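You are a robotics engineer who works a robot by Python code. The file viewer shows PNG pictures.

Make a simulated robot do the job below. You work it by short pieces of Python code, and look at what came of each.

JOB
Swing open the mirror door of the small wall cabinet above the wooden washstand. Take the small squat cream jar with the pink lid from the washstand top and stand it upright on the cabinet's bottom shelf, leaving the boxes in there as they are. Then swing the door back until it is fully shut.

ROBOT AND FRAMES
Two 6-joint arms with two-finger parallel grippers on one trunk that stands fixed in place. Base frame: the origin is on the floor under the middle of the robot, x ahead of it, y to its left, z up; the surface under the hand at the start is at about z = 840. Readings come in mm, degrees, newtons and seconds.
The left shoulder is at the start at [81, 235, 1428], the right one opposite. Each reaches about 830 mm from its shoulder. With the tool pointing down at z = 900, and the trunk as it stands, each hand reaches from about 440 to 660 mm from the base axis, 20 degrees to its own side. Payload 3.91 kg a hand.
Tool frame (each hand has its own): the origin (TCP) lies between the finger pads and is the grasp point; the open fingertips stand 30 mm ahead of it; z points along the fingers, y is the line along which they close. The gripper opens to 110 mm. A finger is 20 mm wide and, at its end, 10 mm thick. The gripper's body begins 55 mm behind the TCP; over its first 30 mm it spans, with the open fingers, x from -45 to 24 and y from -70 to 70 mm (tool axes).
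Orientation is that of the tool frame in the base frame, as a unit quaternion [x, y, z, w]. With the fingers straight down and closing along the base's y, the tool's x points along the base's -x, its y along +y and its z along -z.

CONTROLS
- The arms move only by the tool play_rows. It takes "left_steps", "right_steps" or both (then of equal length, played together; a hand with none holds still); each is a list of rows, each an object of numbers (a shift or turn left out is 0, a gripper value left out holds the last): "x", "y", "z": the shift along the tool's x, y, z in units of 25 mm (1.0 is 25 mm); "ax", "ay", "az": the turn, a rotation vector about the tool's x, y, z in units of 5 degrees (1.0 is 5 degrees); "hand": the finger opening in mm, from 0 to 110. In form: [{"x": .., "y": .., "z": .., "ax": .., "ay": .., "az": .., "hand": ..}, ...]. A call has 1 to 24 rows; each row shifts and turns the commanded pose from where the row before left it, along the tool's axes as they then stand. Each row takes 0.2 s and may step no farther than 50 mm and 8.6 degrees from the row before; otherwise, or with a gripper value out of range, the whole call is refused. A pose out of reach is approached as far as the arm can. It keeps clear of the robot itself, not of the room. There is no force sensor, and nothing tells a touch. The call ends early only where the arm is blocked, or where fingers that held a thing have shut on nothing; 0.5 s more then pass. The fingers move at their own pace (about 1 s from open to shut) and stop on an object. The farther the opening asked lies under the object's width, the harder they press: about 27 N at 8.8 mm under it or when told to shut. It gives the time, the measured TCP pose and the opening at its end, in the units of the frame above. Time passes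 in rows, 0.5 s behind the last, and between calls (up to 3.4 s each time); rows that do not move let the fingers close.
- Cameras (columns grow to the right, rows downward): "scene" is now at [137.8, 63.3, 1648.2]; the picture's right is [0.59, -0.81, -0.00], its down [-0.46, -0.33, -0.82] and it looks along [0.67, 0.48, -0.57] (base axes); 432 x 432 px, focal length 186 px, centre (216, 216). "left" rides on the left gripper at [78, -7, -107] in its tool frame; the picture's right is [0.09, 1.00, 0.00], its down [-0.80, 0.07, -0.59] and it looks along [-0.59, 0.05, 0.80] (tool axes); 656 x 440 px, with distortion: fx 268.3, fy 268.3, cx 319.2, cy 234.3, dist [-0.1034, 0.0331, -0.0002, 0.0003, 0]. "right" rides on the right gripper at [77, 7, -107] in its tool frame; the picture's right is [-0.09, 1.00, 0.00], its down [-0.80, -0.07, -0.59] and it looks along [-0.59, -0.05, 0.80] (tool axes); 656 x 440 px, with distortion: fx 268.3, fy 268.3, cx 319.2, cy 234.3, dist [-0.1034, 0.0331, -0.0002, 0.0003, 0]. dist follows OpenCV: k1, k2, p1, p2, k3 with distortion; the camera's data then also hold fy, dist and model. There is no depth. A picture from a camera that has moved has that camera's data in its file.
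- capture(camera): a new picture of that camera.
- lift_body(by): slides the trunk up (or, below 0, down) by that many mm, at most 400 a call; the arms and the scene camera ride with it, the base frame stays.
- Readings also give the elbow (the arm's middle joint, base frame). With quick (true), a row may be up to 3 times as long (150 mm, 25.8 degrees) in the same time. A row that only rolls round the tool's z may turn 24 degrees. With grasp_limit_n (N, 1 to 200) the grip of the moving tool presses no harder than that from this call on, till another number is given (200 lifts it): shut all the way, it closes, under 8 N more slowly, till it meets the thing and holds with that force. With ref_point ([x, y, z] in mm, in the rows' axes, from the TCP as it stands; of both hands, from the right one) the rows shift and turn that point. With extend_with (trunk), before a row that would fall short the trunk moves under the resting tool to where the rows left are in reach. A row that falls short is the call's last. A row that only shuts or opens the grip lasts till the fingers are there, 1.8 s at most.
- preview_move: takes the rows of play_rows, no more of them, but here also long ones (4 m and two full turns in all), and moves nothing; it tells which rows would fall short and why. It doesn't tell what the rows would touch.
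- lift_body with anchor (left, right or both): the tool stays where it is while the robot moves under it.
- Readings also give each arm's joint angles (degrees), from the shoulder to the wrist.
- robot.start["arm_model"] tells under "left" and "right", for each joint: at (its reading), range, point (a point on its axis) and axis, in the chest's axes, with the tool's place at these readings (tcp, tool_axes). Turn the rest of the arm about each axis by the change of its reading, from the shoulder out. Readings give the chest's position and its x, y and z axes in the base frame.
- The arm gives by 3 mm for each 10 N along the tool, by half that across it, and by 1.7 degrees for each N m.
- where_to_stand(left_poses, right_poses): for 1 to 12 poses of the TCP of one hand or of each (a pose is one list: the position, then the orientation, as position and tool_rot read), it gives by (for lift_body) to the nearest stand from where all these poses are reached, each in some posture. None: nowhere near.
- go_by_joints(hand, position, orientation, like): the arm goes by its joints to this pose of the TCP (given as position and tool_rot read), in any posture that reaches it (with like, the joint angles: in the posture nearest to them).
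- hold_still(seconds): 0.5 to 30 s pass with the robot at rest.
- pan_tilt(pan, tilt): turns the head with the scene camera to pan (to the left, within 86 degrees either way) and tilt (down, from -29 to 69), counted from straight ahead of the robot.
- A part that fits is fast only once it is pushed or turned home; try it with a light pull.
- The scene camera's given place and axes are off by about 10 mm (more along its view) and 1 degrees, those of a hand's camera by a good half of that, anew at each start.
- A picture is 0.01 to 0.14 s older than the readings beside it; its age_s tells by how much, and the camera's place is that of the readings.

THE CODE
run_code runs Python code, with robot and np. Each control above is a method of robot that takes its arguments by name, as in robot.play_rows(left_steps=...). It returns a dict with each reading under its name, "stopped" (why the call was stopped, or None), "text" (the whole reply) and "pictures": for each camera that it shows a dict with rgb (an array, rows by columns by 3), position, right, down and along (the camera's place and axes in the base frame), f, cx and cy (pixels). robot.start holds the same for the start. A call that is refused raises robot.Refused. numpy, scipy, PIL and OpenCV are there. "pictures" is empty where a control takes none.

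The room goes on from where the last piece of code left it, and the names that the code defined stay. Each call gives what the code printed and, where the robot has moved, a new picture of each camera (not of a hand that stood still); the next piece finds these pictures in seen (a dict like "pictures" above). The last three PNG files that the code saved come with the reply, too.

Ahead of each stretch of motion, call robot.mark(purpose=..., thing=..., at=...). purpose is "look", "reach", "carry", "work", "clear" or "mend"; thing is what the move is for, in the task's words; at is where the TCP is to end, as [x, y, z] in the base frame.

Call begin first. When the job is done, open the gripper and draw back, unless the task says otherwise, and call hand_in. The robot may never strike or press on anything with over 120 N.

Request:
begin()

```text
The code runs in /workdir/runs/start0.
time: 0.0
left_position: [345.8, 369.9, 1398.7]
left_tool_rot: [0.0, 1.0, 0.0, 0.0]
left_width: 109.9
left_joint angles: [4.2, 136.9, 0.0, 125.4, 132.8, -68.6, 26.3]
left_elbow: [83.1, 471.0, 1681.8]
right_position: [595.3, 97.5, 1509.5]
right_tool_rot: [0.001, 1.0, -0.001, -0.001]
right_width: 109.9
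right_joint angles: [120.5, -8.8, 0.0, 5.1, 27.7, -115.2, 34.5]
right_elbow: [361.2, -50.1, 1592.8]
trunk travel left (down, up): [-923.0, 17.0]
chest position: [4.6, 3.6, 1426.9]
chest axes: [[1.0, 0.0004, -0.0037], [-0.0004, 1.0, -0.0025], [0.0037, 0.0025, 1.0]]
head pan, tilt: [35.9, 34.3]
at 0 s; pictures: scene, right, left
```

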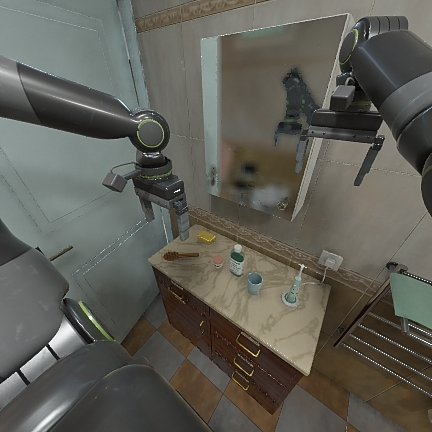

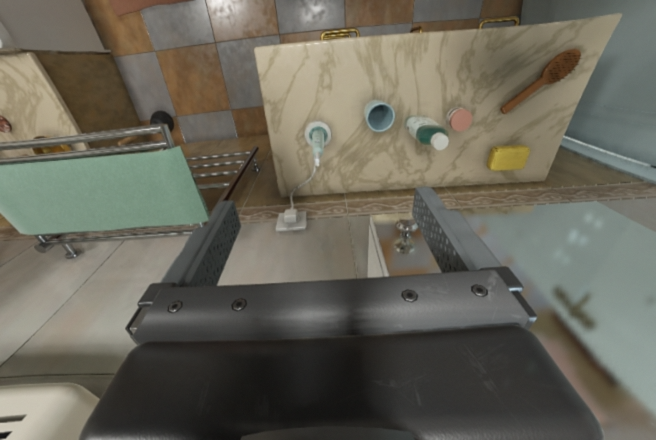

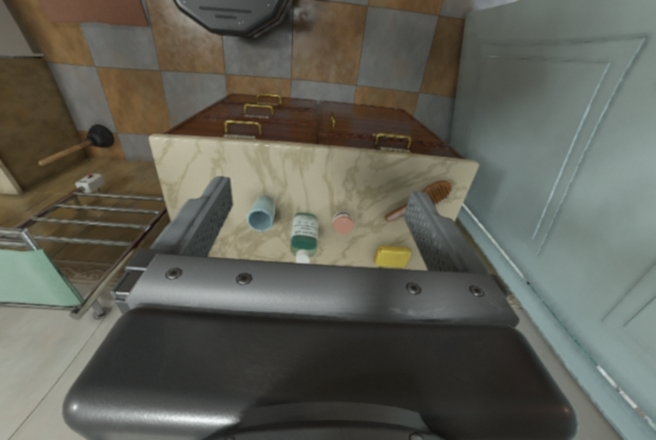

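```python
from PIL import Image
import cv2, json
S=robot.start
print(S.keys())
for k,v in S.items():
    if k not in('pictures','text'): print(k,v)
for c,p in S['pictures'].items():
    print(c,{k:v for k,v in p.items() if k!='rgb'})
def save(p,name,box=None,s=3):
    im=Image.fromarray(p['rgb'] if isinstance(p,dict) else p)
    if box: im=im.crop(box)
    im=im.resize((int(im.width*s),int(im.height*s)),Image.BICUBIC)
    im.save(name)
save(S['pictures']['scene'],'a.png',s=3)
save(S['pictures']['right'],'b.png',s=2)
save(S['pictures']['left'],'c.png',s=2)
print([m for m in dir(robot) if not m.startswith('_')])
```

```text
dict_keys(['stopped', 'text', 'time', 'left_position', 'left_tool_rot', 'left_width', 'left_joint angles', 'left_elbow', 'right_position', 'right_tool_rot', 'right_width', 'right_joint angles', 'right_elbow', 'trunk travel left (down, up)', 'chest position', 'chest axes', 'head pan, tilt', 'pictures', 'arm_model'])
stopped None
time 0.0
left_position [345.8, 369.9, 1398.7]
left_tool_rot [0.0, 1.0, 0.0, 0.0]
left_width 109.9
left_joint angles [4.2, 136.9, 0.0, 125.4, 132.8, -68.6, 26.3]
left_elbow [83.1, 471.0, 1681.8]
right_position [595.3, 97.5, 1509.5]
right_tool_rot [0.001, 1.0, -0.001, -0.001]
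right_width 109.9
right_joint angles [120.5, -8.8, 0.0, 5.1, 27.7, -115.2, 34.5]
right_elbow [361.2, -50.1, 1592.8]
trunk travel left (down, up) [-923.0, 17.0]
chest position [4.6, 3.6, 1426.9]
chest axes [[1.0, 0.0004, -0.0037], [-0.0004, 1.0, -0.0025], [0.0037, 0.0025, 1.0]]
head pan, tilt [35.9, 34.3]
arm_model {'left': {'at': [4.25, 136.87, 0.0, 125.41, 132.82, -68.59, 26.26], 'range': [[-66.0, 170.0], [-23.0, 147.0], [0.0, 0.0], [2.0, 144.0], [-164.0, 164.0], [-115.0, 115.0], [-172.0, 172.0]], 'point': [[74.7, 161.5, 0.9], [76.0, 231.5, 1.1], [71.5, 303.1, 77.7], [81.0, 469.9, 258.1], [169.6, 442.7, 237.3], [334.7, 361.8, 166.0], [335.0, 362.0, 111.0]], 'axis': [[0.0009, -0.9683, -0.2498], [0.997, -0.0185, 0.0754], [0.0, 0.0, 0.0], [0.065, 0.731, -0.6793], [-0.8372, 0.4104, 0.3615], [-0.4424, -0.8968, -0.0066], [-0.0064, -0.0043, 1.0]], 'slides': [False, False, False, False, False, False, False], 'tcp': [335.9, 362.6, -24.0], 'tool_axes': [[-1.0, 0.0, -0.0064], [-0.0001, 1.0, 0.0043], [0.0064, 0.0043, -1.0]]}, 'right': {'at': [120.55, -8.78, 0.0, 5.06, 27.73, -115.21, 34.54], 'range': [[-66.0, 170.0], [-23.0, 147.0], [0.0, 0.0], [2.0, 144.0], [-164.0, 164.0], [-115.0, 115.0], [-172.0, 172.0]], 'point': [[74.7, -168.5, 0.1], [89.5, -232.1, 25.3], [172.6, -180.1, 63.1], [356.1, -54.7, 167.9], [436.6, -10.5, 192.1], [583.0, 90.4, 277.3], [583.3, 90.6, 222.3]], 'axis': [[-0.0009, -0.9695, 0.245], [0.5114, -0.211, -0.8331], [0.0, 0.0, 0.0], [0.3363, -0.8429, 0.42], [0.7426, 0.5116, 0.4321], [0.5672, -0.8236, 0.0004], [0.0059, 0.0036, -1.0]], 'slides': [False, False, False, False, False, False, False], 'tcp': [584.1, 91.1, 87.3], 'tool_axes': [[-1.0, -0.0003, -0.0059], [-0.0003, 1.0, 0.0036], [0.0059, 0.0036, -1.0]]}}
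scene {'position': array([ 137.8,   63.3, 1648.2]), 'right': array([ 5.868e-01, -8.097e-01, -2.000e-04]), 'down': array([-0.4595, -0.3328, -0.8235]), 'along': array([ 0.6667,  0.4833, -0.5673]), 'f': 185.8, 'cx': 216.0, 'cy': 216.0, 'age_s': 0.021}
right {'position': array([ 518.7,  105.5, 1616.8]), 'right': array([ 0.0874,  0.9962, -0.0023]), 'down': array([ 0.8013, -0.069 ,  0.5943]), 'along': array([ 0.592 , -0.0538, -0.8042]), 'f': 268.3, 'cx': 319.2, 'cy': 234.3, 'fy': 268.3, 'dist': array([-0.1034,  0.0331, -0.0002,  0.0003,  0.    ]), 'model': 'radial', 'age_s': 0.05}
left {'position': array([ 269. ,  362.5, 1506.2]), 'right': array([-0.0897,  0.996 , -0.0012]), 'down': array([0.8017, 0.0729, 0.5933]), 'along': array([ 0.591 ,  0.0522, -0.8049]), 'f': 268.3, 'cx': 319.2, 'cy': 234.3, 'fy': 268.3, 'dist': array([-0.1034,  0.0331, -0.0002,  0.0003,  0.    ]), 'model': 'radial', 'age_s': 0.022}
['Refused', 'start']
at 0 s; pictures: a.png, b.png, c.png
```

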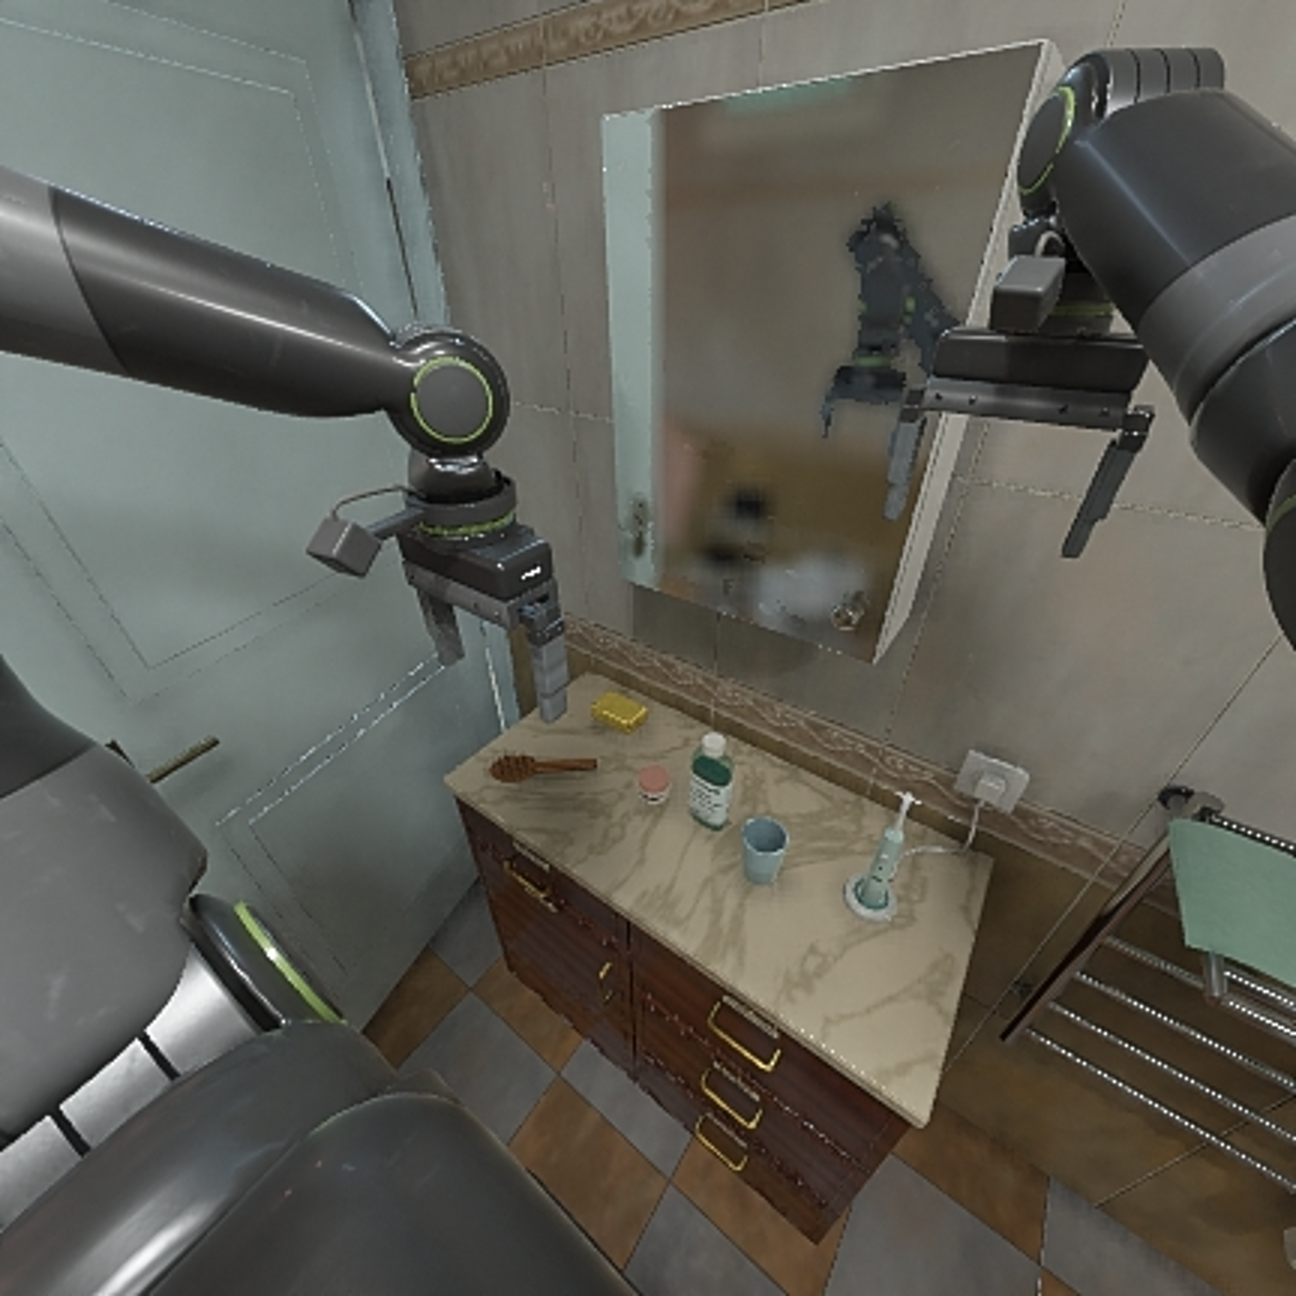

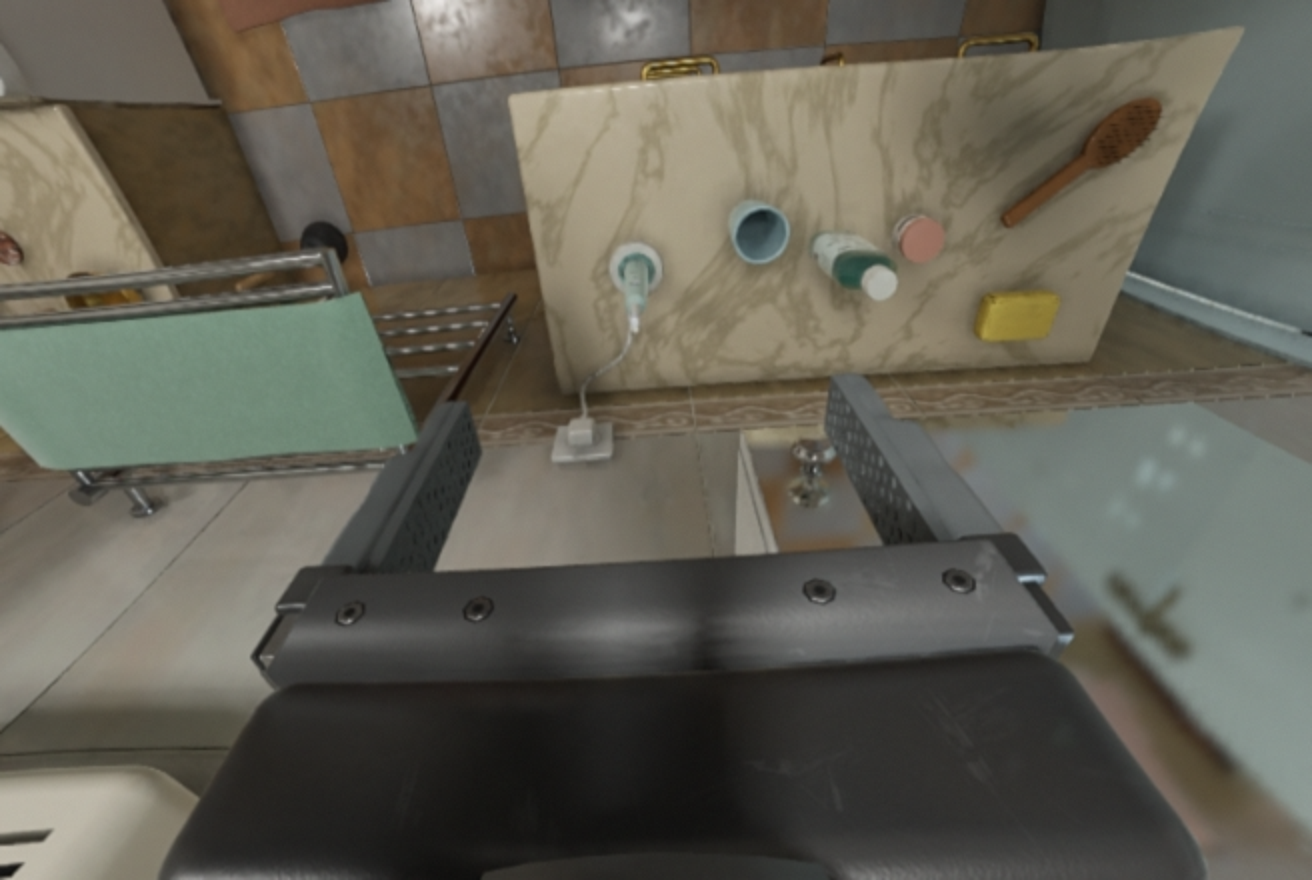

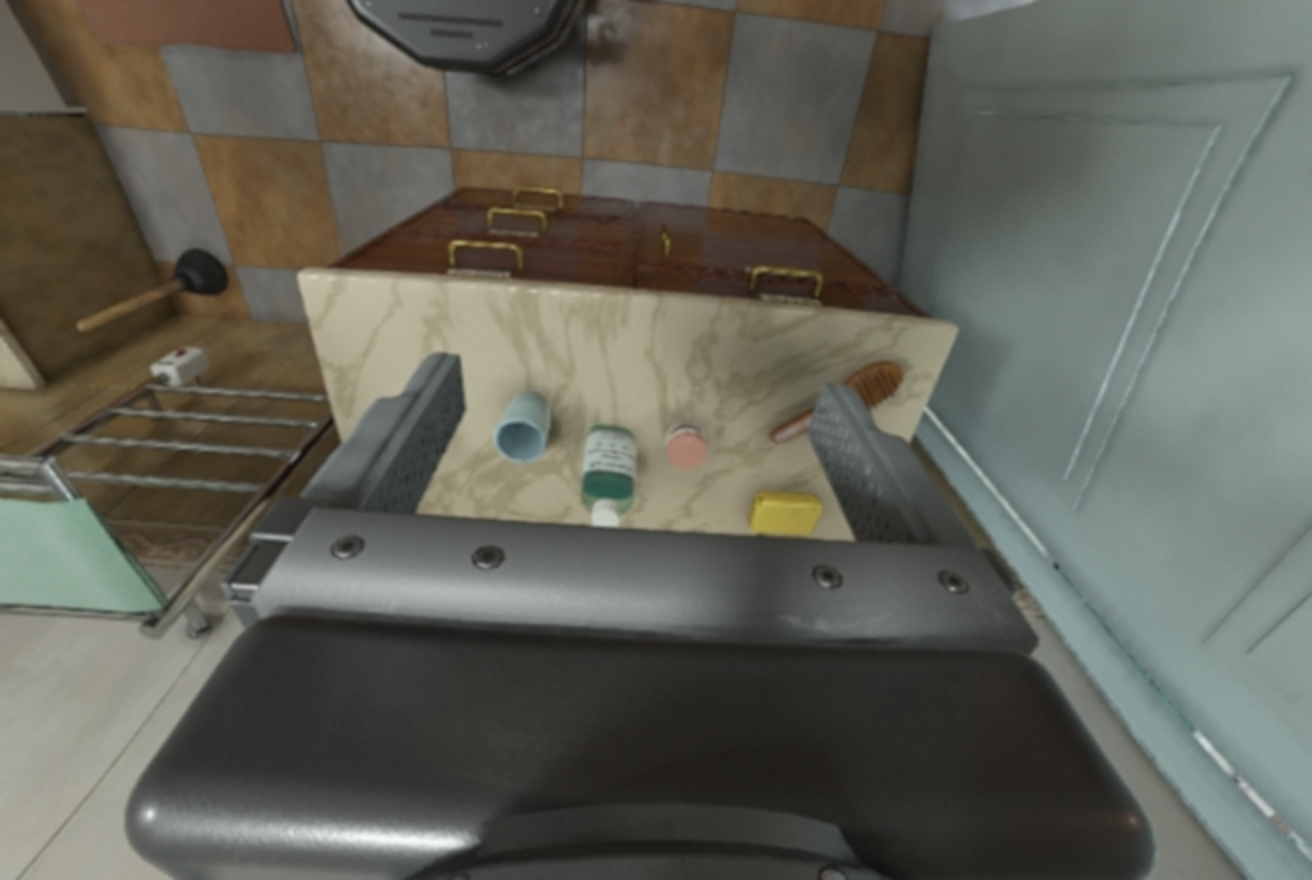

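```python
from scipy.spatial.transform import Rotation as R
def ray(p,u,v):
    if 'dist' in p and p.get('dist') is not None:
        K=np.array([[p['f'],0,p['cx']],[0,p.get('fy',p['f']),p['cy']],[0,0,1.]])
        xy=cv2.undistortPointsIter(np.array([[[u,v]]],float),K,np.array(p['dist'],float),None,None,(3,100,1e-9))[0,0]
    else: xy=((u-p['cx'])/p['f'],(v-p['cy'])/p['f'])
    d=np.array(p['along'])+xy[0]*np.array(p['right'])+xy[1]*np.array(p['down'])
    return np.array(p['position'],float),d/np.linalg.norm(d)
def proj(p,X):
    d=np.array(X,float)-p['position']; x=d@p['right'];y=d@p['down'];z=d@p['along']
    x/=z;y/=z
    if 'dist' in p and p.get('dist') is not None:
        k1,k2,p1,p2,k3=p['dist'];r2=x*x+y*y;g=1+k1*r2+k2*r2*r2+k3*r2**3
        x,y=x*g+2*p1*x*y+p2*(r2+2*x*x),y*g+p1*(r2+2*y*y)+2*p2*x*y
    return np.array([p['cx']+p['f']*x,p['cy']+p.get('fy',p['f'])*y])
def tri(*obs):
    A=np.zeros((3,3));b=np.zeros(3);rs=[]
    for p,u,v in obs:
        o,d=ray(p,u,v);M=np.eye(3)-np.outer(d,d);A+=M;b+=M@o;rs.append((o,M))
    X=np.linalg.solve(A,b)
    return X.round(1),[round(float(np.linalg.norm(M@(X-o))),1) for o,M in rs]
def onplane(p,u,v,ax,val):
    o,d=ray(p,u,v);return (o+d*(val-o[ax])/d[ax]).round(1)
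from PIL import ImageDraw
def crop(p,name,box,s=8,grid=10):
    im=Image.fromarray(p['rgb'] if isinstance(p,dict) else p).crop(box)
    im=im.resize((int(im.width*s),int(im.height*s)),Image.BICUBIC)
    d=ImageDraw.Draw(im)
    for u in range((box[0]//grid+1)*grid,box[2],grid):
        x=(u+.5-box[0])*s; d.line([(x,0),(x,8)],fill=(255,255,0)); d.text((x+2,8),str(u),fill=(255,255,0))
    for v in range((box[1]//grid+1)*grid,box[3],grid):
        y=(v+.5-box[1])*s; d.line([(0,y),(8,y)],fill=(255,255,0)); d.text((10,y-4),str(v),fill=(255,255,0))
    im.save(name)
P0=S['pictures']
crop(P0['scene'],'a.png',(190,160,320,290),8)
crop(P0['right'],'b.png',(350,90,490,280),6)
crop(P0['left'],'c.png',(280,190,380,280),8)
```

```text
at 0 s; pictures: a.png, b.png, c.png
```

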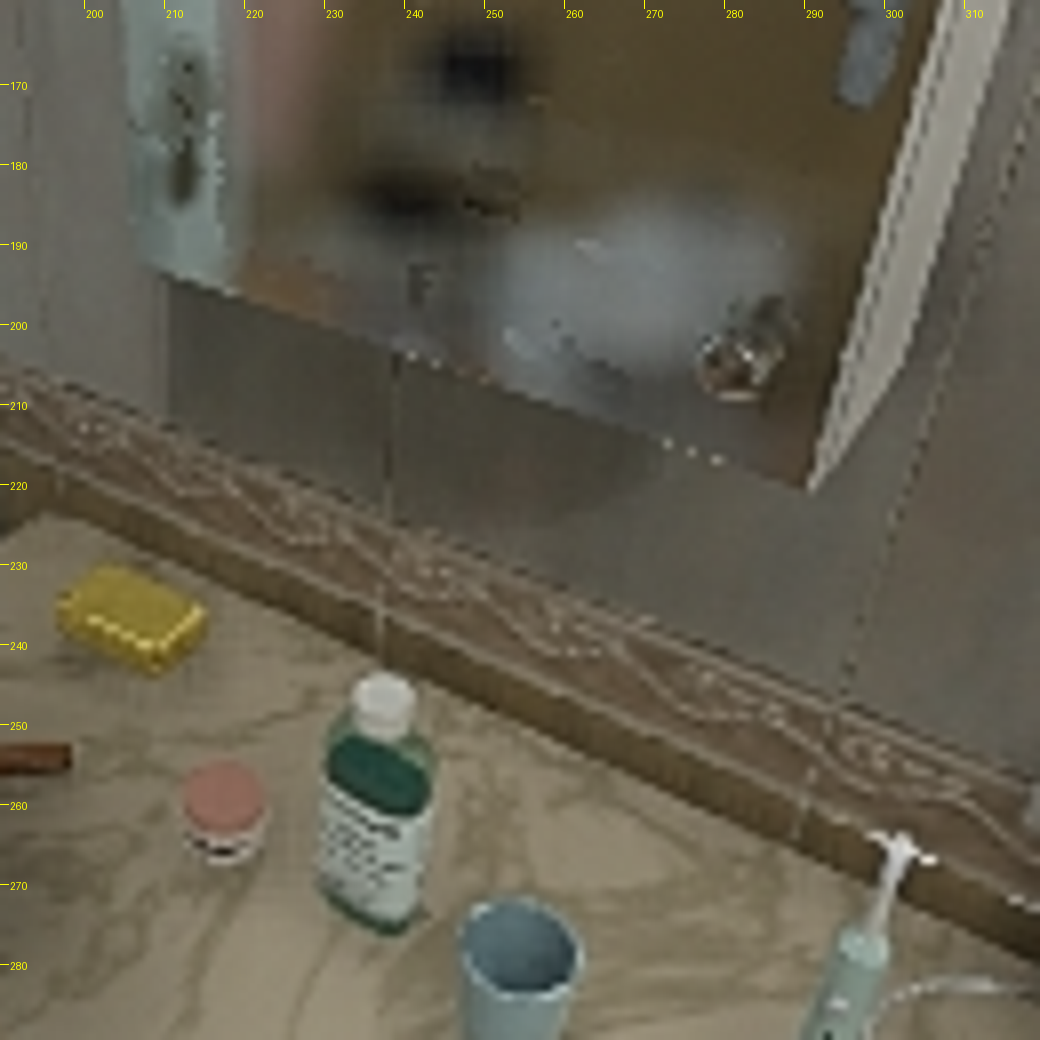

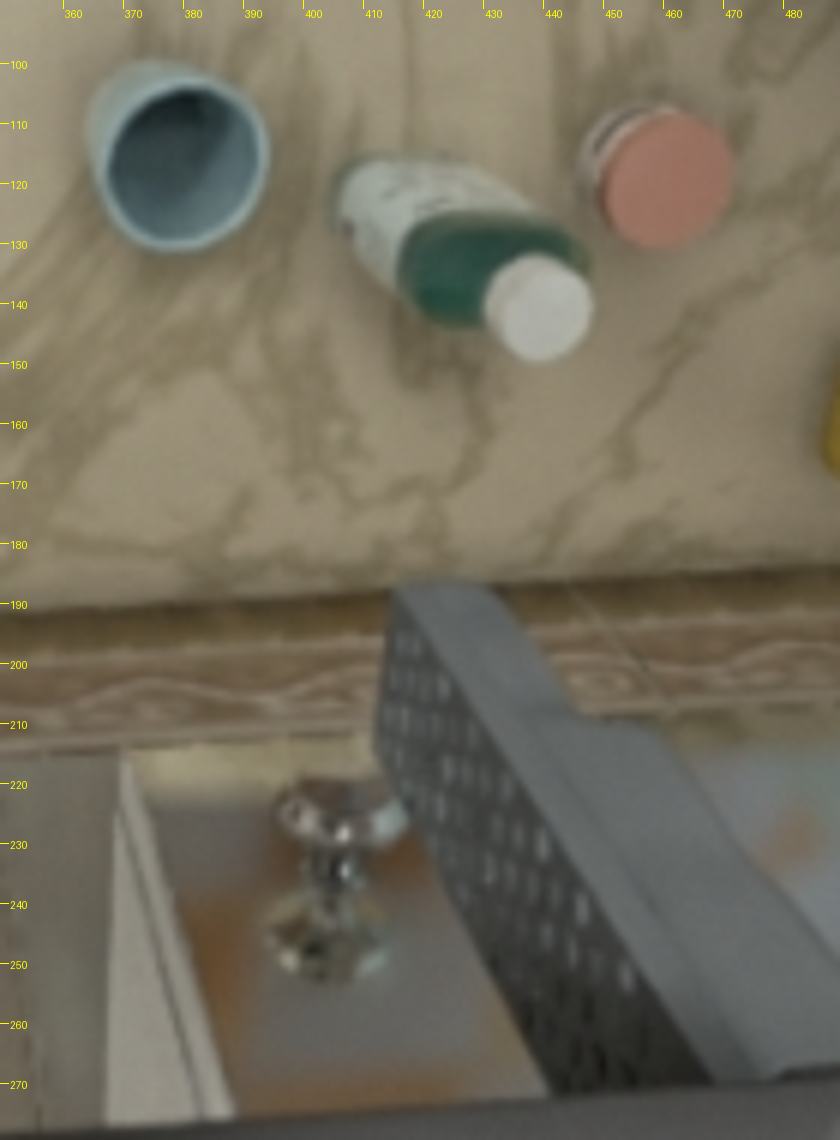

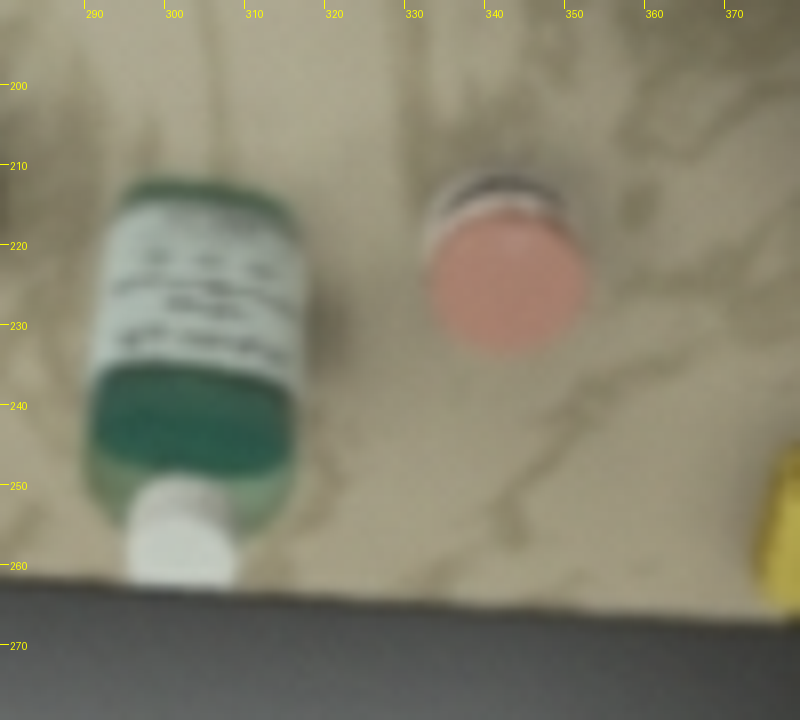

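```python
sc,rc,lc=P0['scene'],P0['right'],P0['left']
print('jar lid',tri((sc,217.5,258.5),(rc,461.3,119.7),(lc,343.2,225.5)), tri((rc,461.3,119.7),(lc,343.2,225.5)))
print('bottle cap',tri((sc,237.5,246.5),(rc,440,141.5),(lc,302,259.5)))
print('cup top',tri((sc,254.5,277.8),(rc,380,116.5),(lc,260,220.5)))
print('knob',tri((sc,281,205.5),(rc,406.5,225)))
print('knob refl',tri((sc,285.5,199.5),(rc,404.5,246)))
print('door BR',tri((sc,290.5,221),(rc,370.5,214.5)))
print('top FR',tri((sc,308.5,375),(rc,254.5,48),(lc,149.5,134.5)))
print('top FL',tri((sc,148,259),(rc,621.5,14),(lc,478.5,162)))
print('top BR',tri((sc,331,285.5),(rc,280.5,196.5)))
print('top BL',tri((sc,196,223.5),(rc,544.5,180.5)))
print('soap',tri((sc,206,235.5),(rc,509,158.5),(lc,393,257)))
crop(sc,'a.png',(180,0,380,230),5)
crop(rc,'b.png',(440,170,656,440),4)
```

```text
jar lid (array([713.3, 473.4, 867.5]), [7.8, 3.4, 11.0]) (array([716.8, 477.7, 850.9]), [6.2, 6.2])
bottle cap (array([ 721.4,  361. , 1015.7]), [7.4, 2.0, 9.3])
cup top (array([681.4, 240.5, 916.8]), [7.1, 2.0, 8.8])
knob (array([ 751.5,  213.4, 1292.4]), [0.6, 0.6])
knob refl (array([ 780.3,  209.7, 1305.8]), [0.9, 0.9])
door BR (array([ 769.3,  170. , 1229.7]), [0.5, 0.5])
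top FR (array([505. , -67.7, 808.1]), [6.9, 6.5, 8.9])
top FL (array([508.7, 834.1, 810.4]), [10.3, 6.9, 17.0])
top BR (array([926.4, -63.4, 842. ]), [4.4, 4.4])
top BL (array([943.1, 830.9, 822.2]), [1.0, 1.0])
soap (array([845. , 662.3, 843.3]), [11.5, 2.9, 14.3])
at 0 s; pictures: a.png, b.png
```

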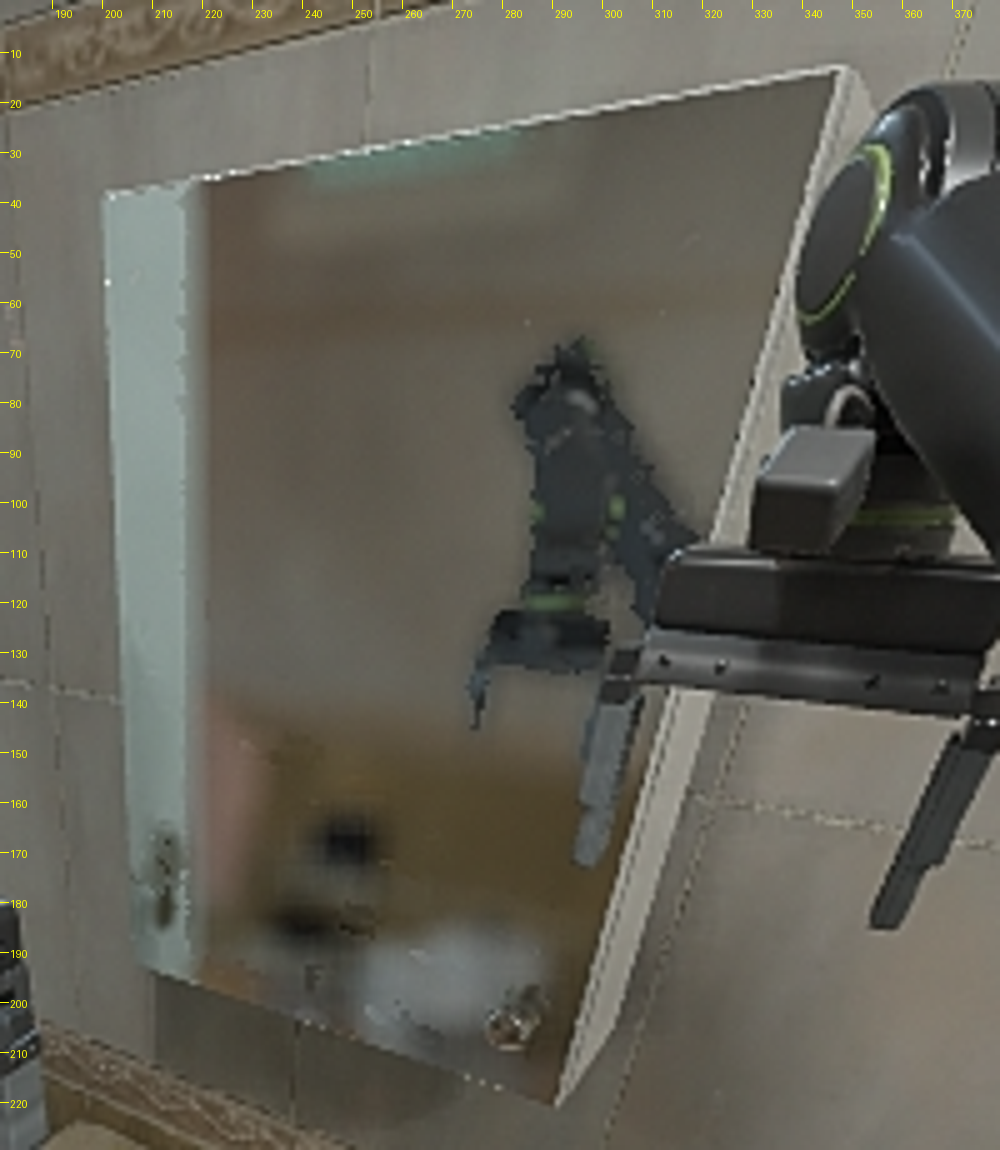

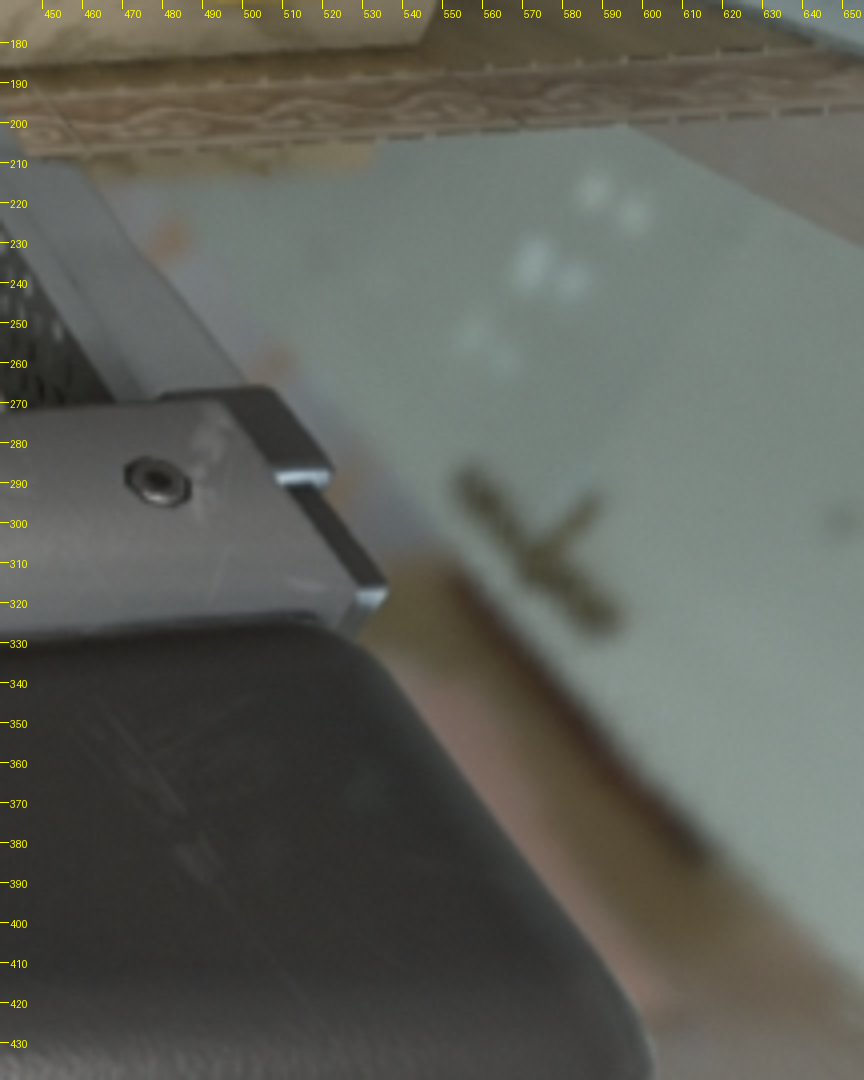

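```python
print('door BL',tri((sc,208,192.5),(rc,596,200.5)))
def T(pos,q): 
    return np.array(pos,float),R.from_quat(q)
def tips(state,hand):
    p,r=T(state[hand+'_position'],state[hand+'_tool_rot']);w=state[hand+'_width']/2
    return [p+r.apply([x,s*y,30]) for s in(-1,1) for y in (w,w+10) for x in(10,-10)]
def cropm(p,name,box,pts,s=8,grid=10):
    crop(p,name,box,s,grid); im=Image.open(name); d=ImageDraw.Draw(im)
    for X in pts:
        u,v=proj(p,X);x=(u+.5-box[0])*s;y=(v+.5-box[1])*s
        d.ellipse([x-2,y-2,x+2,y+2],fill=(255,0,0))
    im.save(name)
cropm(rc,'a.png',(195,170,455,280),tips(S,'right'),5)
cropm(lc,'b.png',(195,160,455,280),tips(S,'left'),5)
cropm(sc,'c.png',(130,130,390,260),tips(S,'left')+tips(S,'right'),5)
```

```text
door BL (array([ 772.1,  571.7, 1228.7]), [0.6, 0.6])
at 0 s; pictures: a.png, b.png, c.png
```

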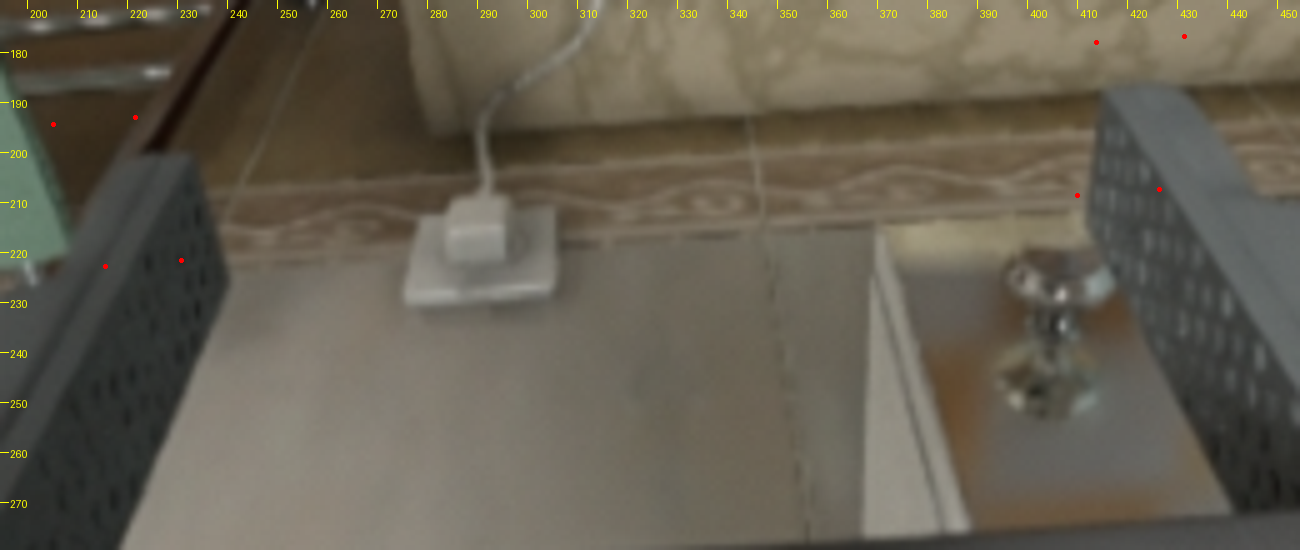

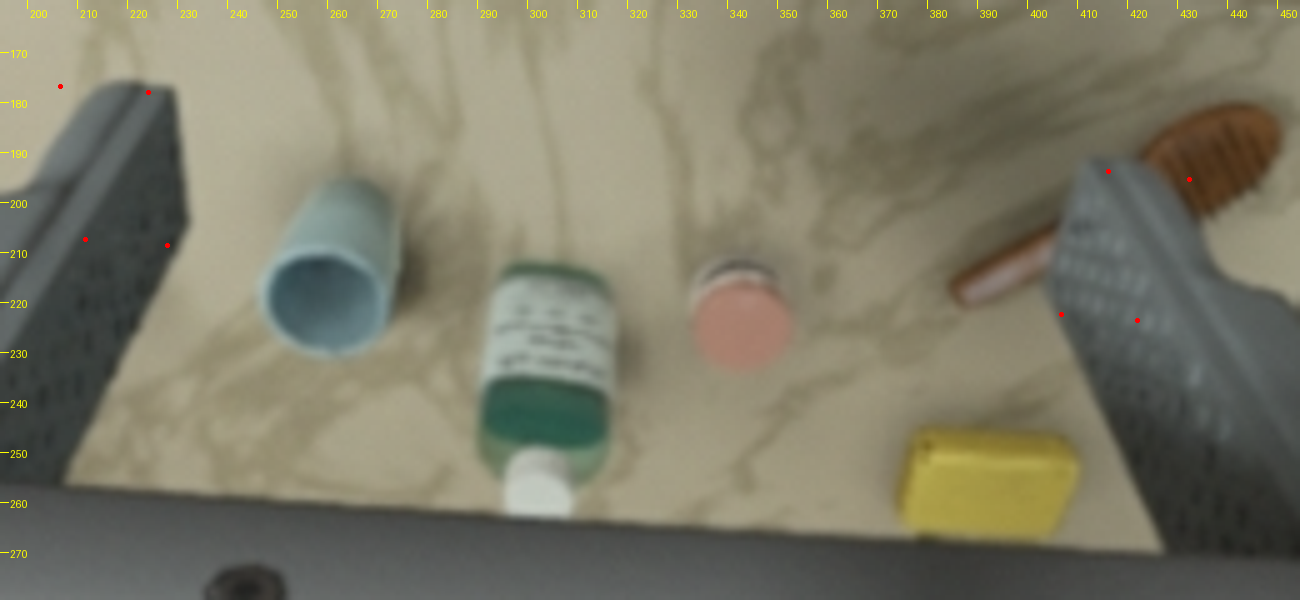

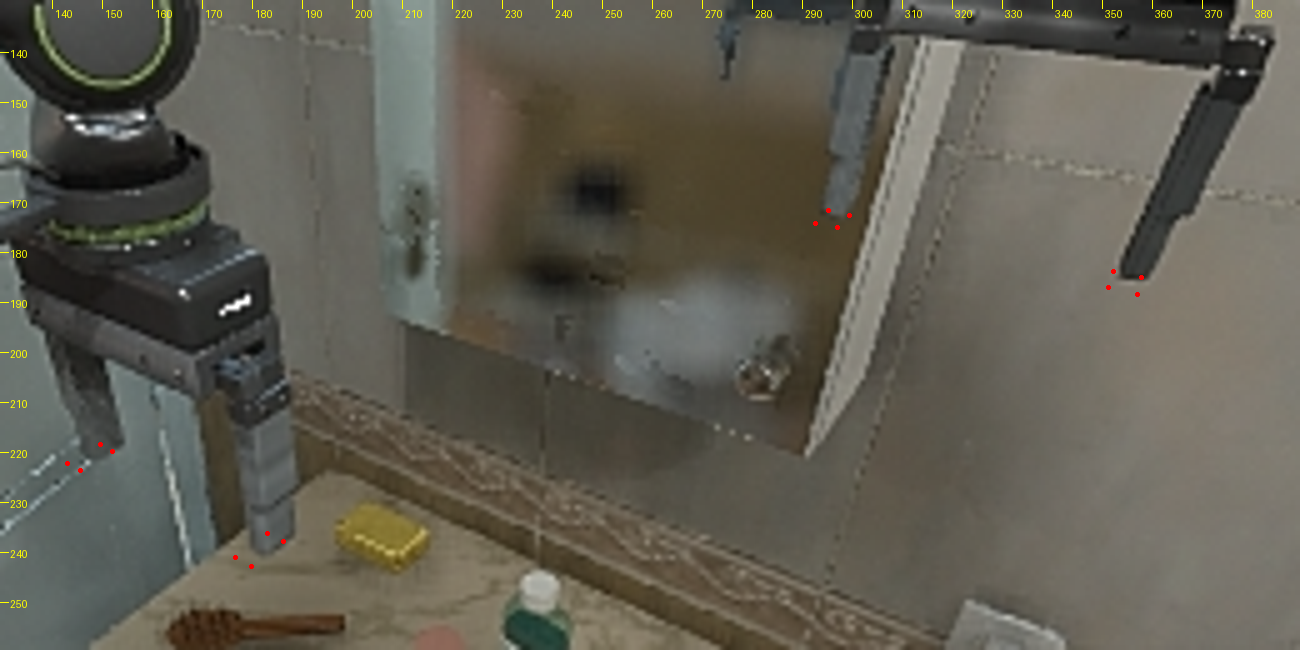

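```python
def sheet(items,name,h=12,s=10,cols=5):
    W=(2*h+1)*s; rows=(len(items)+cols-1)//cols
    out=Image.new('RGB',(cols*(W+4),rows*(W+4)))
    for i,(p,u,v) in enumerate(items):
        M=np.array([[1/s,0,u-(W-1)/2/s],[0,1/s,v-(W-1)/2/s]])
        a=cv2.warpAffine(p['rgb'],M,(W,W),flags=cv2.INTER_CUBIC|cv2.WARP_INVERSE_MAP).astype(float)
        lo,hi=np.percentile(a,0.5),np.percentile(a,99.5); a=np.clip((a-lo)/(hi-lo+1e-6)*235+10,0,255).astype(np.uint8)
        im=Image.fromarray(a);d=ImageDraw.Draw(im);c=(W-1)/2
        d.ellipse([c-2,c-2,c+2,c+2],fill=(255,0,0)); d.text((3,3),f'{i}: {u:.1f},{v:.1f}',fill=(255,255,0))
        out.paste(im,((i%cols)*(W+4),(i//cols)*(W+4)))
    out.save(name)
sheet([(sc,308.5,375),(rc,254.5,48),(lc,149.5,134.5),(sc,331,285.5),(rc,280.5,196.5),
(sc,148,259),(rc,621.5,14),(lc,478.5,162),(sc,196,223.5),(rc,544.5,180.5),
(sc,290.3,221),(rc,370.5,214.5),(sc,208,192.5),(rc,596,200.5),(sc,200,38),
(sc,348,13),(sc,302.5,205),(sc,254.5,277.8),(rc,380,116.5),(lc,260,219.8),
(sc,217.5,258.5),(rc,461.3,119.7),(lc,343.2,225.5),(sc,237.5,246.5),(rc,440,141.5)],'a.png')
sheet([(rc,232.5,200.5),(rc,240.5,226),(rc,415,187),(rc,412,214.5),
(lc,229.3,177.3),(lc,232.3,204.5),(lc,412,191),(lc,404,216.5),
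(rc,174.5,306.3),(rc,238.8,304),(rc,409.3,295.5),(rc,479,290),
(lc,173.3,273),(lc,243.5,278.3),(lc,413.5,288),(lc,476.5,290.8)],'b.png',cols=4)
```

```text
at 0 s; pictures: a.png, b.png
```

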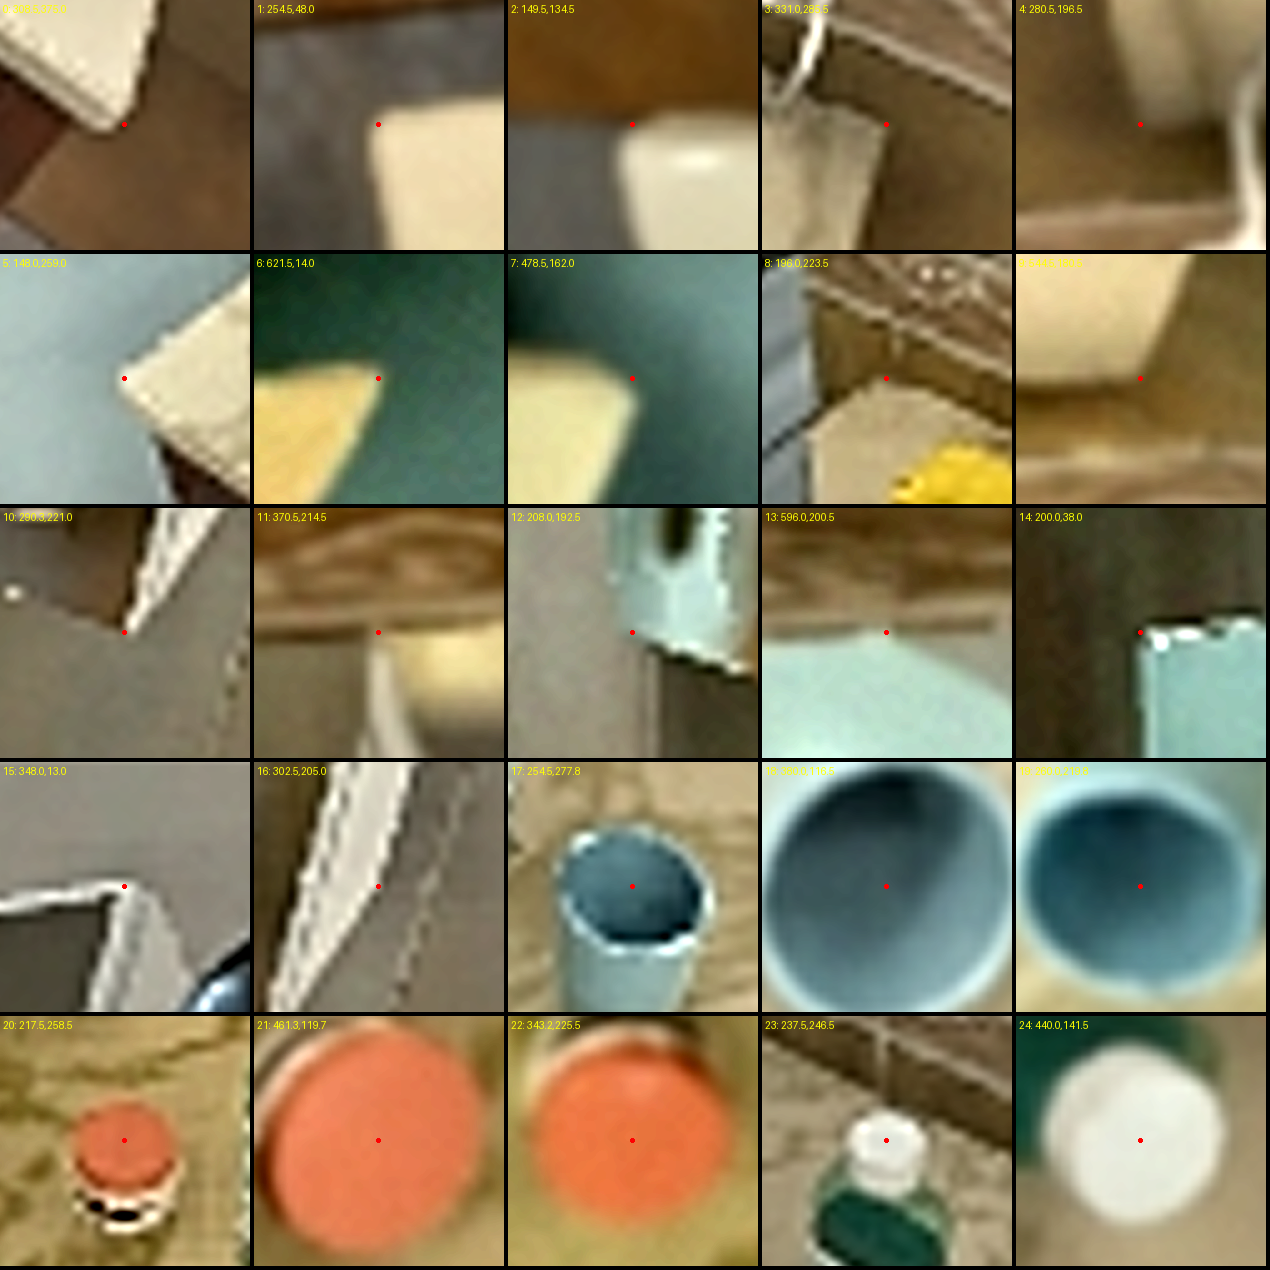

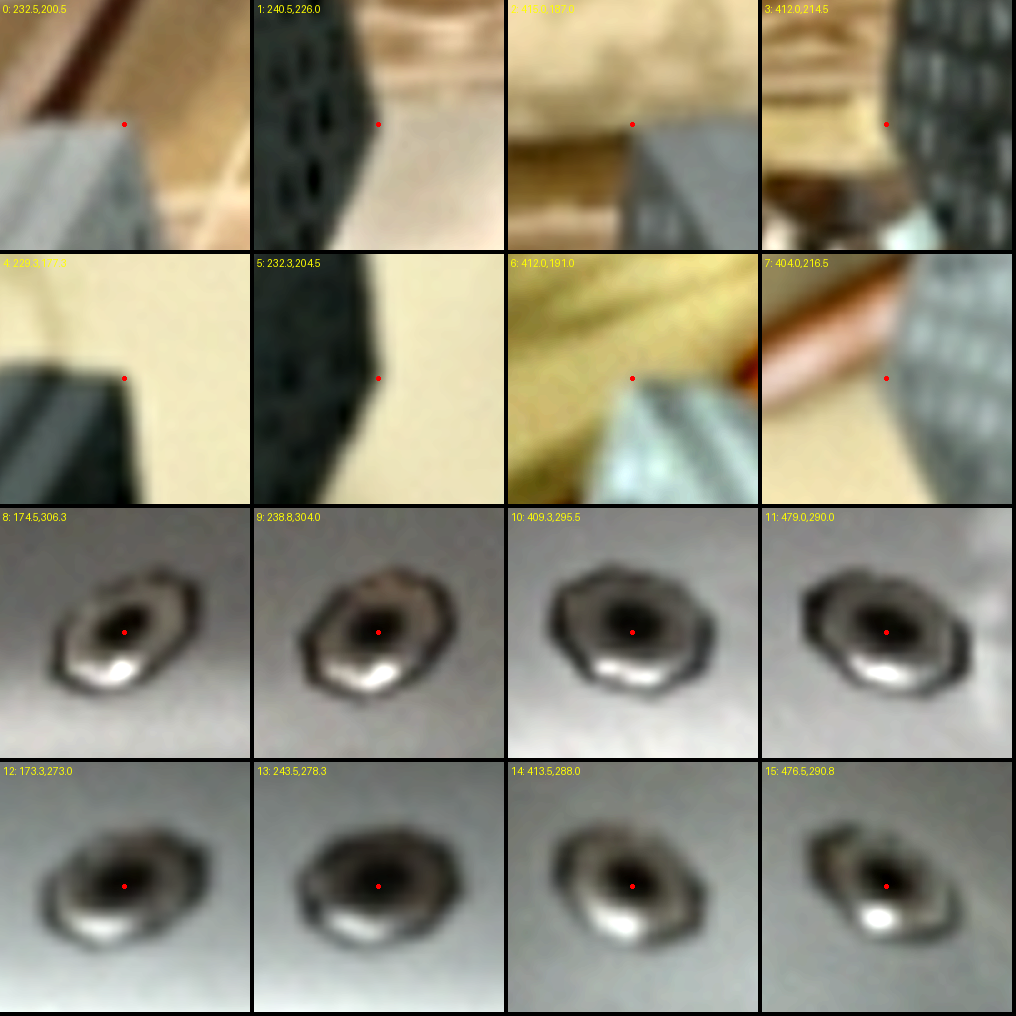

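```python
from scipy.optimize import least_squares
def corr(p,c):
    A=np.array([p['right'],p['down'],p['along']],float).T
    U,_,Vt=np.linalg.svd(A);A=U@Vt
    q=dict(p); q['position']=np.array(p['position'])+A@c[:3]
    B=A@R.from_rotvec(np.radians(c[3:])).as_matrix()
    q['right'],q['down'],q['along']=B.T
    return q
class BA:
    def __init__(s): s.v={};s.obs=[];s.extra=[]
    def var(s,n,x,sig): s.v[n]=[np.atleast_1d(np.array(x,float)),np.broadcast_to(np.array(sig,float),np.atleast_1d(x).shape)]
    def ob(s,cam,p,fn,u,v,sig=0.7,name=''): s.obs.append((cam,p,fn if callable(fn) else (lambda V,n=fn:V[n]),np.array([u,v]),sig,name or str(fn)))
    def unpack(s,x):
        V={};i=0
        for n,(x0,_) in s.v.items():
            V[n]=x[i:i+len(x0)] if len(x0)>1 else x[i];i+=len(x0)
        return V
    def solve(s,verbose=True):
        x0=np.concatenate([a for a,_ in s.v.values()]);sg=np.concatenate([b for _,b in s.v.values()])
        def f(x):
            V=s.unpack(x);r=[(x-x0)/sg];cache={}
            for cam,p,fn,uv,sig,_ in s.obs:
                if id(p) not in cache: cache[id(p)]=corr(p,V[cam])
                r.append((proj(cache[id(p)],fn(V))-uv)/sig)
            for e in s.extra: r.append(np.atleast_1d(e(V)))
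            return np.concatenate(r)
        res=least_squares(f,x0,loss='soft_l1',f_scale=2)
        s.V=s.unpack(res.x);s.sd=s.unpack(np.sqrt(np.diag(np.linalg.inv(res.jac.T@res.jac))))
        if verbose:
            for n in s.V: print(n,np.round(s.V[n],2),'+-',np.round(s.sd[n],1))
            for cam,p,fn,uv,sig,n in s.obs:
                e=proj(corr(p,s.V[cam]),fn(s.V))-uv
                if np.linalg.norm(e)>2*sig: print('res',cam,n,uv,e.round(1))
        return s.V
B=BA()
B.var('scene',np.zeros(6),[6,6,10,.7,.7,.7]);B.var('left',np.zeros(6),[3.5,3.5,4,.45,.45,.45]);B.var('right',np.zeros(6),[3.5,3.5,4,.45,.45,.45])
B.var('tip',[10,55,30],[1,1,2]);B.var('screw',[22,30,55,-45],[10,10,10,20])
def tool(st,h,f):
    p,r=T(st[h+'_position'],st[h+'_tool_rot']);return lambda V:p+r.apply(f(V))
for h,p,uv in(('right',rc,[(232.7,200.3),(240.7,226),(415,187),(412,214.5)]),('left',lc,[(229.4,177.2),(232.5,204.5),(412,191),(403.8,216.5)])):
    for (sx,sy),(u,v) in zip([(1,-1),(-1,-1),(1,1),(-1,1)],uv):
        B.ob(h,p,tool(S,h,lambda V,sx=sx,sy=sy:V['tip']*[sx,sy,1]),u,v,0.7,'tip')
for h,p,uv in(('right',rc,[(174.6,305.7),(238.8,303.4),(409.4,294.7),(479.2,289.4)]),('left',lc,[(173.3,272.3),(243.6,277.6),(413.7,287.3),(476.7,290.1)])):
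    for (sy,k),(u,v) in zip([(-1,2),(-1,1),(1,1),(1,2)],uv):
        B.ob(h,p,tool(S,h,lambda V,k=k,sy=sy:np.array([V['screw'][0],sy*V['screw'][k],V['screw'][3]])),u,v,0.5,'screw')
for h,sy,u,v in(('right',1,296.5,171.3),('right',-1,356.5,184),('left',1,149.5,219),('left',-1,183.8,238)):
    B.ob('scene',sc,tool(S,h,lambda V,sy=sy:np.array([0,sy*(V['tip'][1]+4.5),V['tip'][2]])),u,v,1.2,'tipS')
B.var('zt',840,8);B.var('yaw',0,3)
def rot(V,x,y,z):
    a=np.radians(V['yaw']);return np.array([770+(x-770)*np.cos(a)-(y-370)*np.sin(a),370+(x-770)*np.sin(a)+(y-370)*np.cos(a),z])
B.var('top',[505,930,-65,832],100);B.var('door',[770,170,572,1229,1780],100);B.var('wall',930,100)
def tp(i,j): return lambda V:rot(V,V['top'][i],V['top'][2+j],V['zt'])
def dp(j,k): return lambda V:rot(V,V['door'][0],V['door'][1+j],V['door'][3+k])
for cam,p,fn,u,v,sg in[('scene',sc,tp(0,0),308.5,374.5,1),('right',rc,tp(0,0),253.7,47,1),('left',lc,tp(0,0),148,137,1.5),
 ('scene',sc,tp(1,0),331,285.5,.7),('right',rc,tp(1,0),280.5,197,1),('scene',sc,tp(0,1),147.5,258.8,.7),('right',rc,tp(0,1),622.5,12.8,1),('left',lc,tp(0,1),479.7,163,1.5),
 ('scene',sc,tp(1,1),196,223.3,.7),('right',rc,tp(1,1),544.3,180.3,.7),
 ('scene',sc,dp(0,0),290.3,221.2,.7),('right',rc,dp(0,0),370.5,214.5,.7),('scene',sc,dp(1,0),206.8,192.3,1),('right',rc,dp(1,0),596,200.5,1),('scene',sc,dp(1,1),200,38,.7),('scene',sc,dp(0,1),347.5,12.7,.7),
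 ('scene',sc,lambda V:rot(V,V['wall'],V['door'][1],V['door'][3]),302.5,205,1)]:
    B.ob(cam,p,fn,u,v,sg,'geo')
for n,x,o in[('jar',[713,473,867],[(217.5,258.5),(461.2,120),(343.2,225.8)]),('cap',[721,361,1015],[(237.5,246.5),(440,141.7),(302,259.5)]),('cup',[681,240,917],[(254.7,278.1),(380.3,116.7),(260,220.6)]),('knob',[751,213,1292],[(281,205.5),(406.5,225)]),('soap',[845,662,860],[(206,235.5),(509,158.5),(393,258)])]:
    B.var(n,x,200)
    for (cam,p),(u,v) in zip((('scene',sc),('right',rc),('left',lc)),o): B.ob(cam,p,n,u,v,1.2 if n=='soap' else 0.5)
V=B.solve()
```

```text
scene [ 0.23  2.85 -0.65 -0.33 -0.42  0.26] +- [2.6 2.9 2.6 0.2 0.2 0.2]
left [-0.16  1.47 -6.52 -0.23 -0.13  0.31] +- [0.5 1.2 2.2 0.2 0.2 0.1]
right [-4.55 -2.02 -6.77  0.68  0.25 -0.26] +- [0.3 1.2 2.2 0.3 0.1 0.1]
tip [ 9.45 54.99 31.62] +- [0.2 0.7 1.8]
screw [ 24.11  24.28  44.23 -61.49] +- [2.3 1.  1.9 2.7]
zt 833.8 +- 6.2
yaw -0.05 +- 0.2
top [492.85 916.57 -62.9  820.04] +- [3.3 5.8 2.5 5.6]
door [ 765.53  171.5   583.82 1219.8  1773.07] +- [3.9 1.5 5.3 4.8 3.4]
wall 916.53 +- 12.2
jar [696.93 467.53 882.56] +- [4.  2.7 6.2]
cap [ 706.81  357.32 1025.4 ] +- [3.2 1.7 4.4]
cup [667.18 239.24 927.55] +- [3.3 1.3 5.3]
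knob [ 748.14  215.43 1283.86] +- [3.6 1.7 4.7]
soap [821.03 649.04 865.51] +- [ 7.9  7.6 11.4]
at 0 s; pictures: none, as the robot has not moved
```

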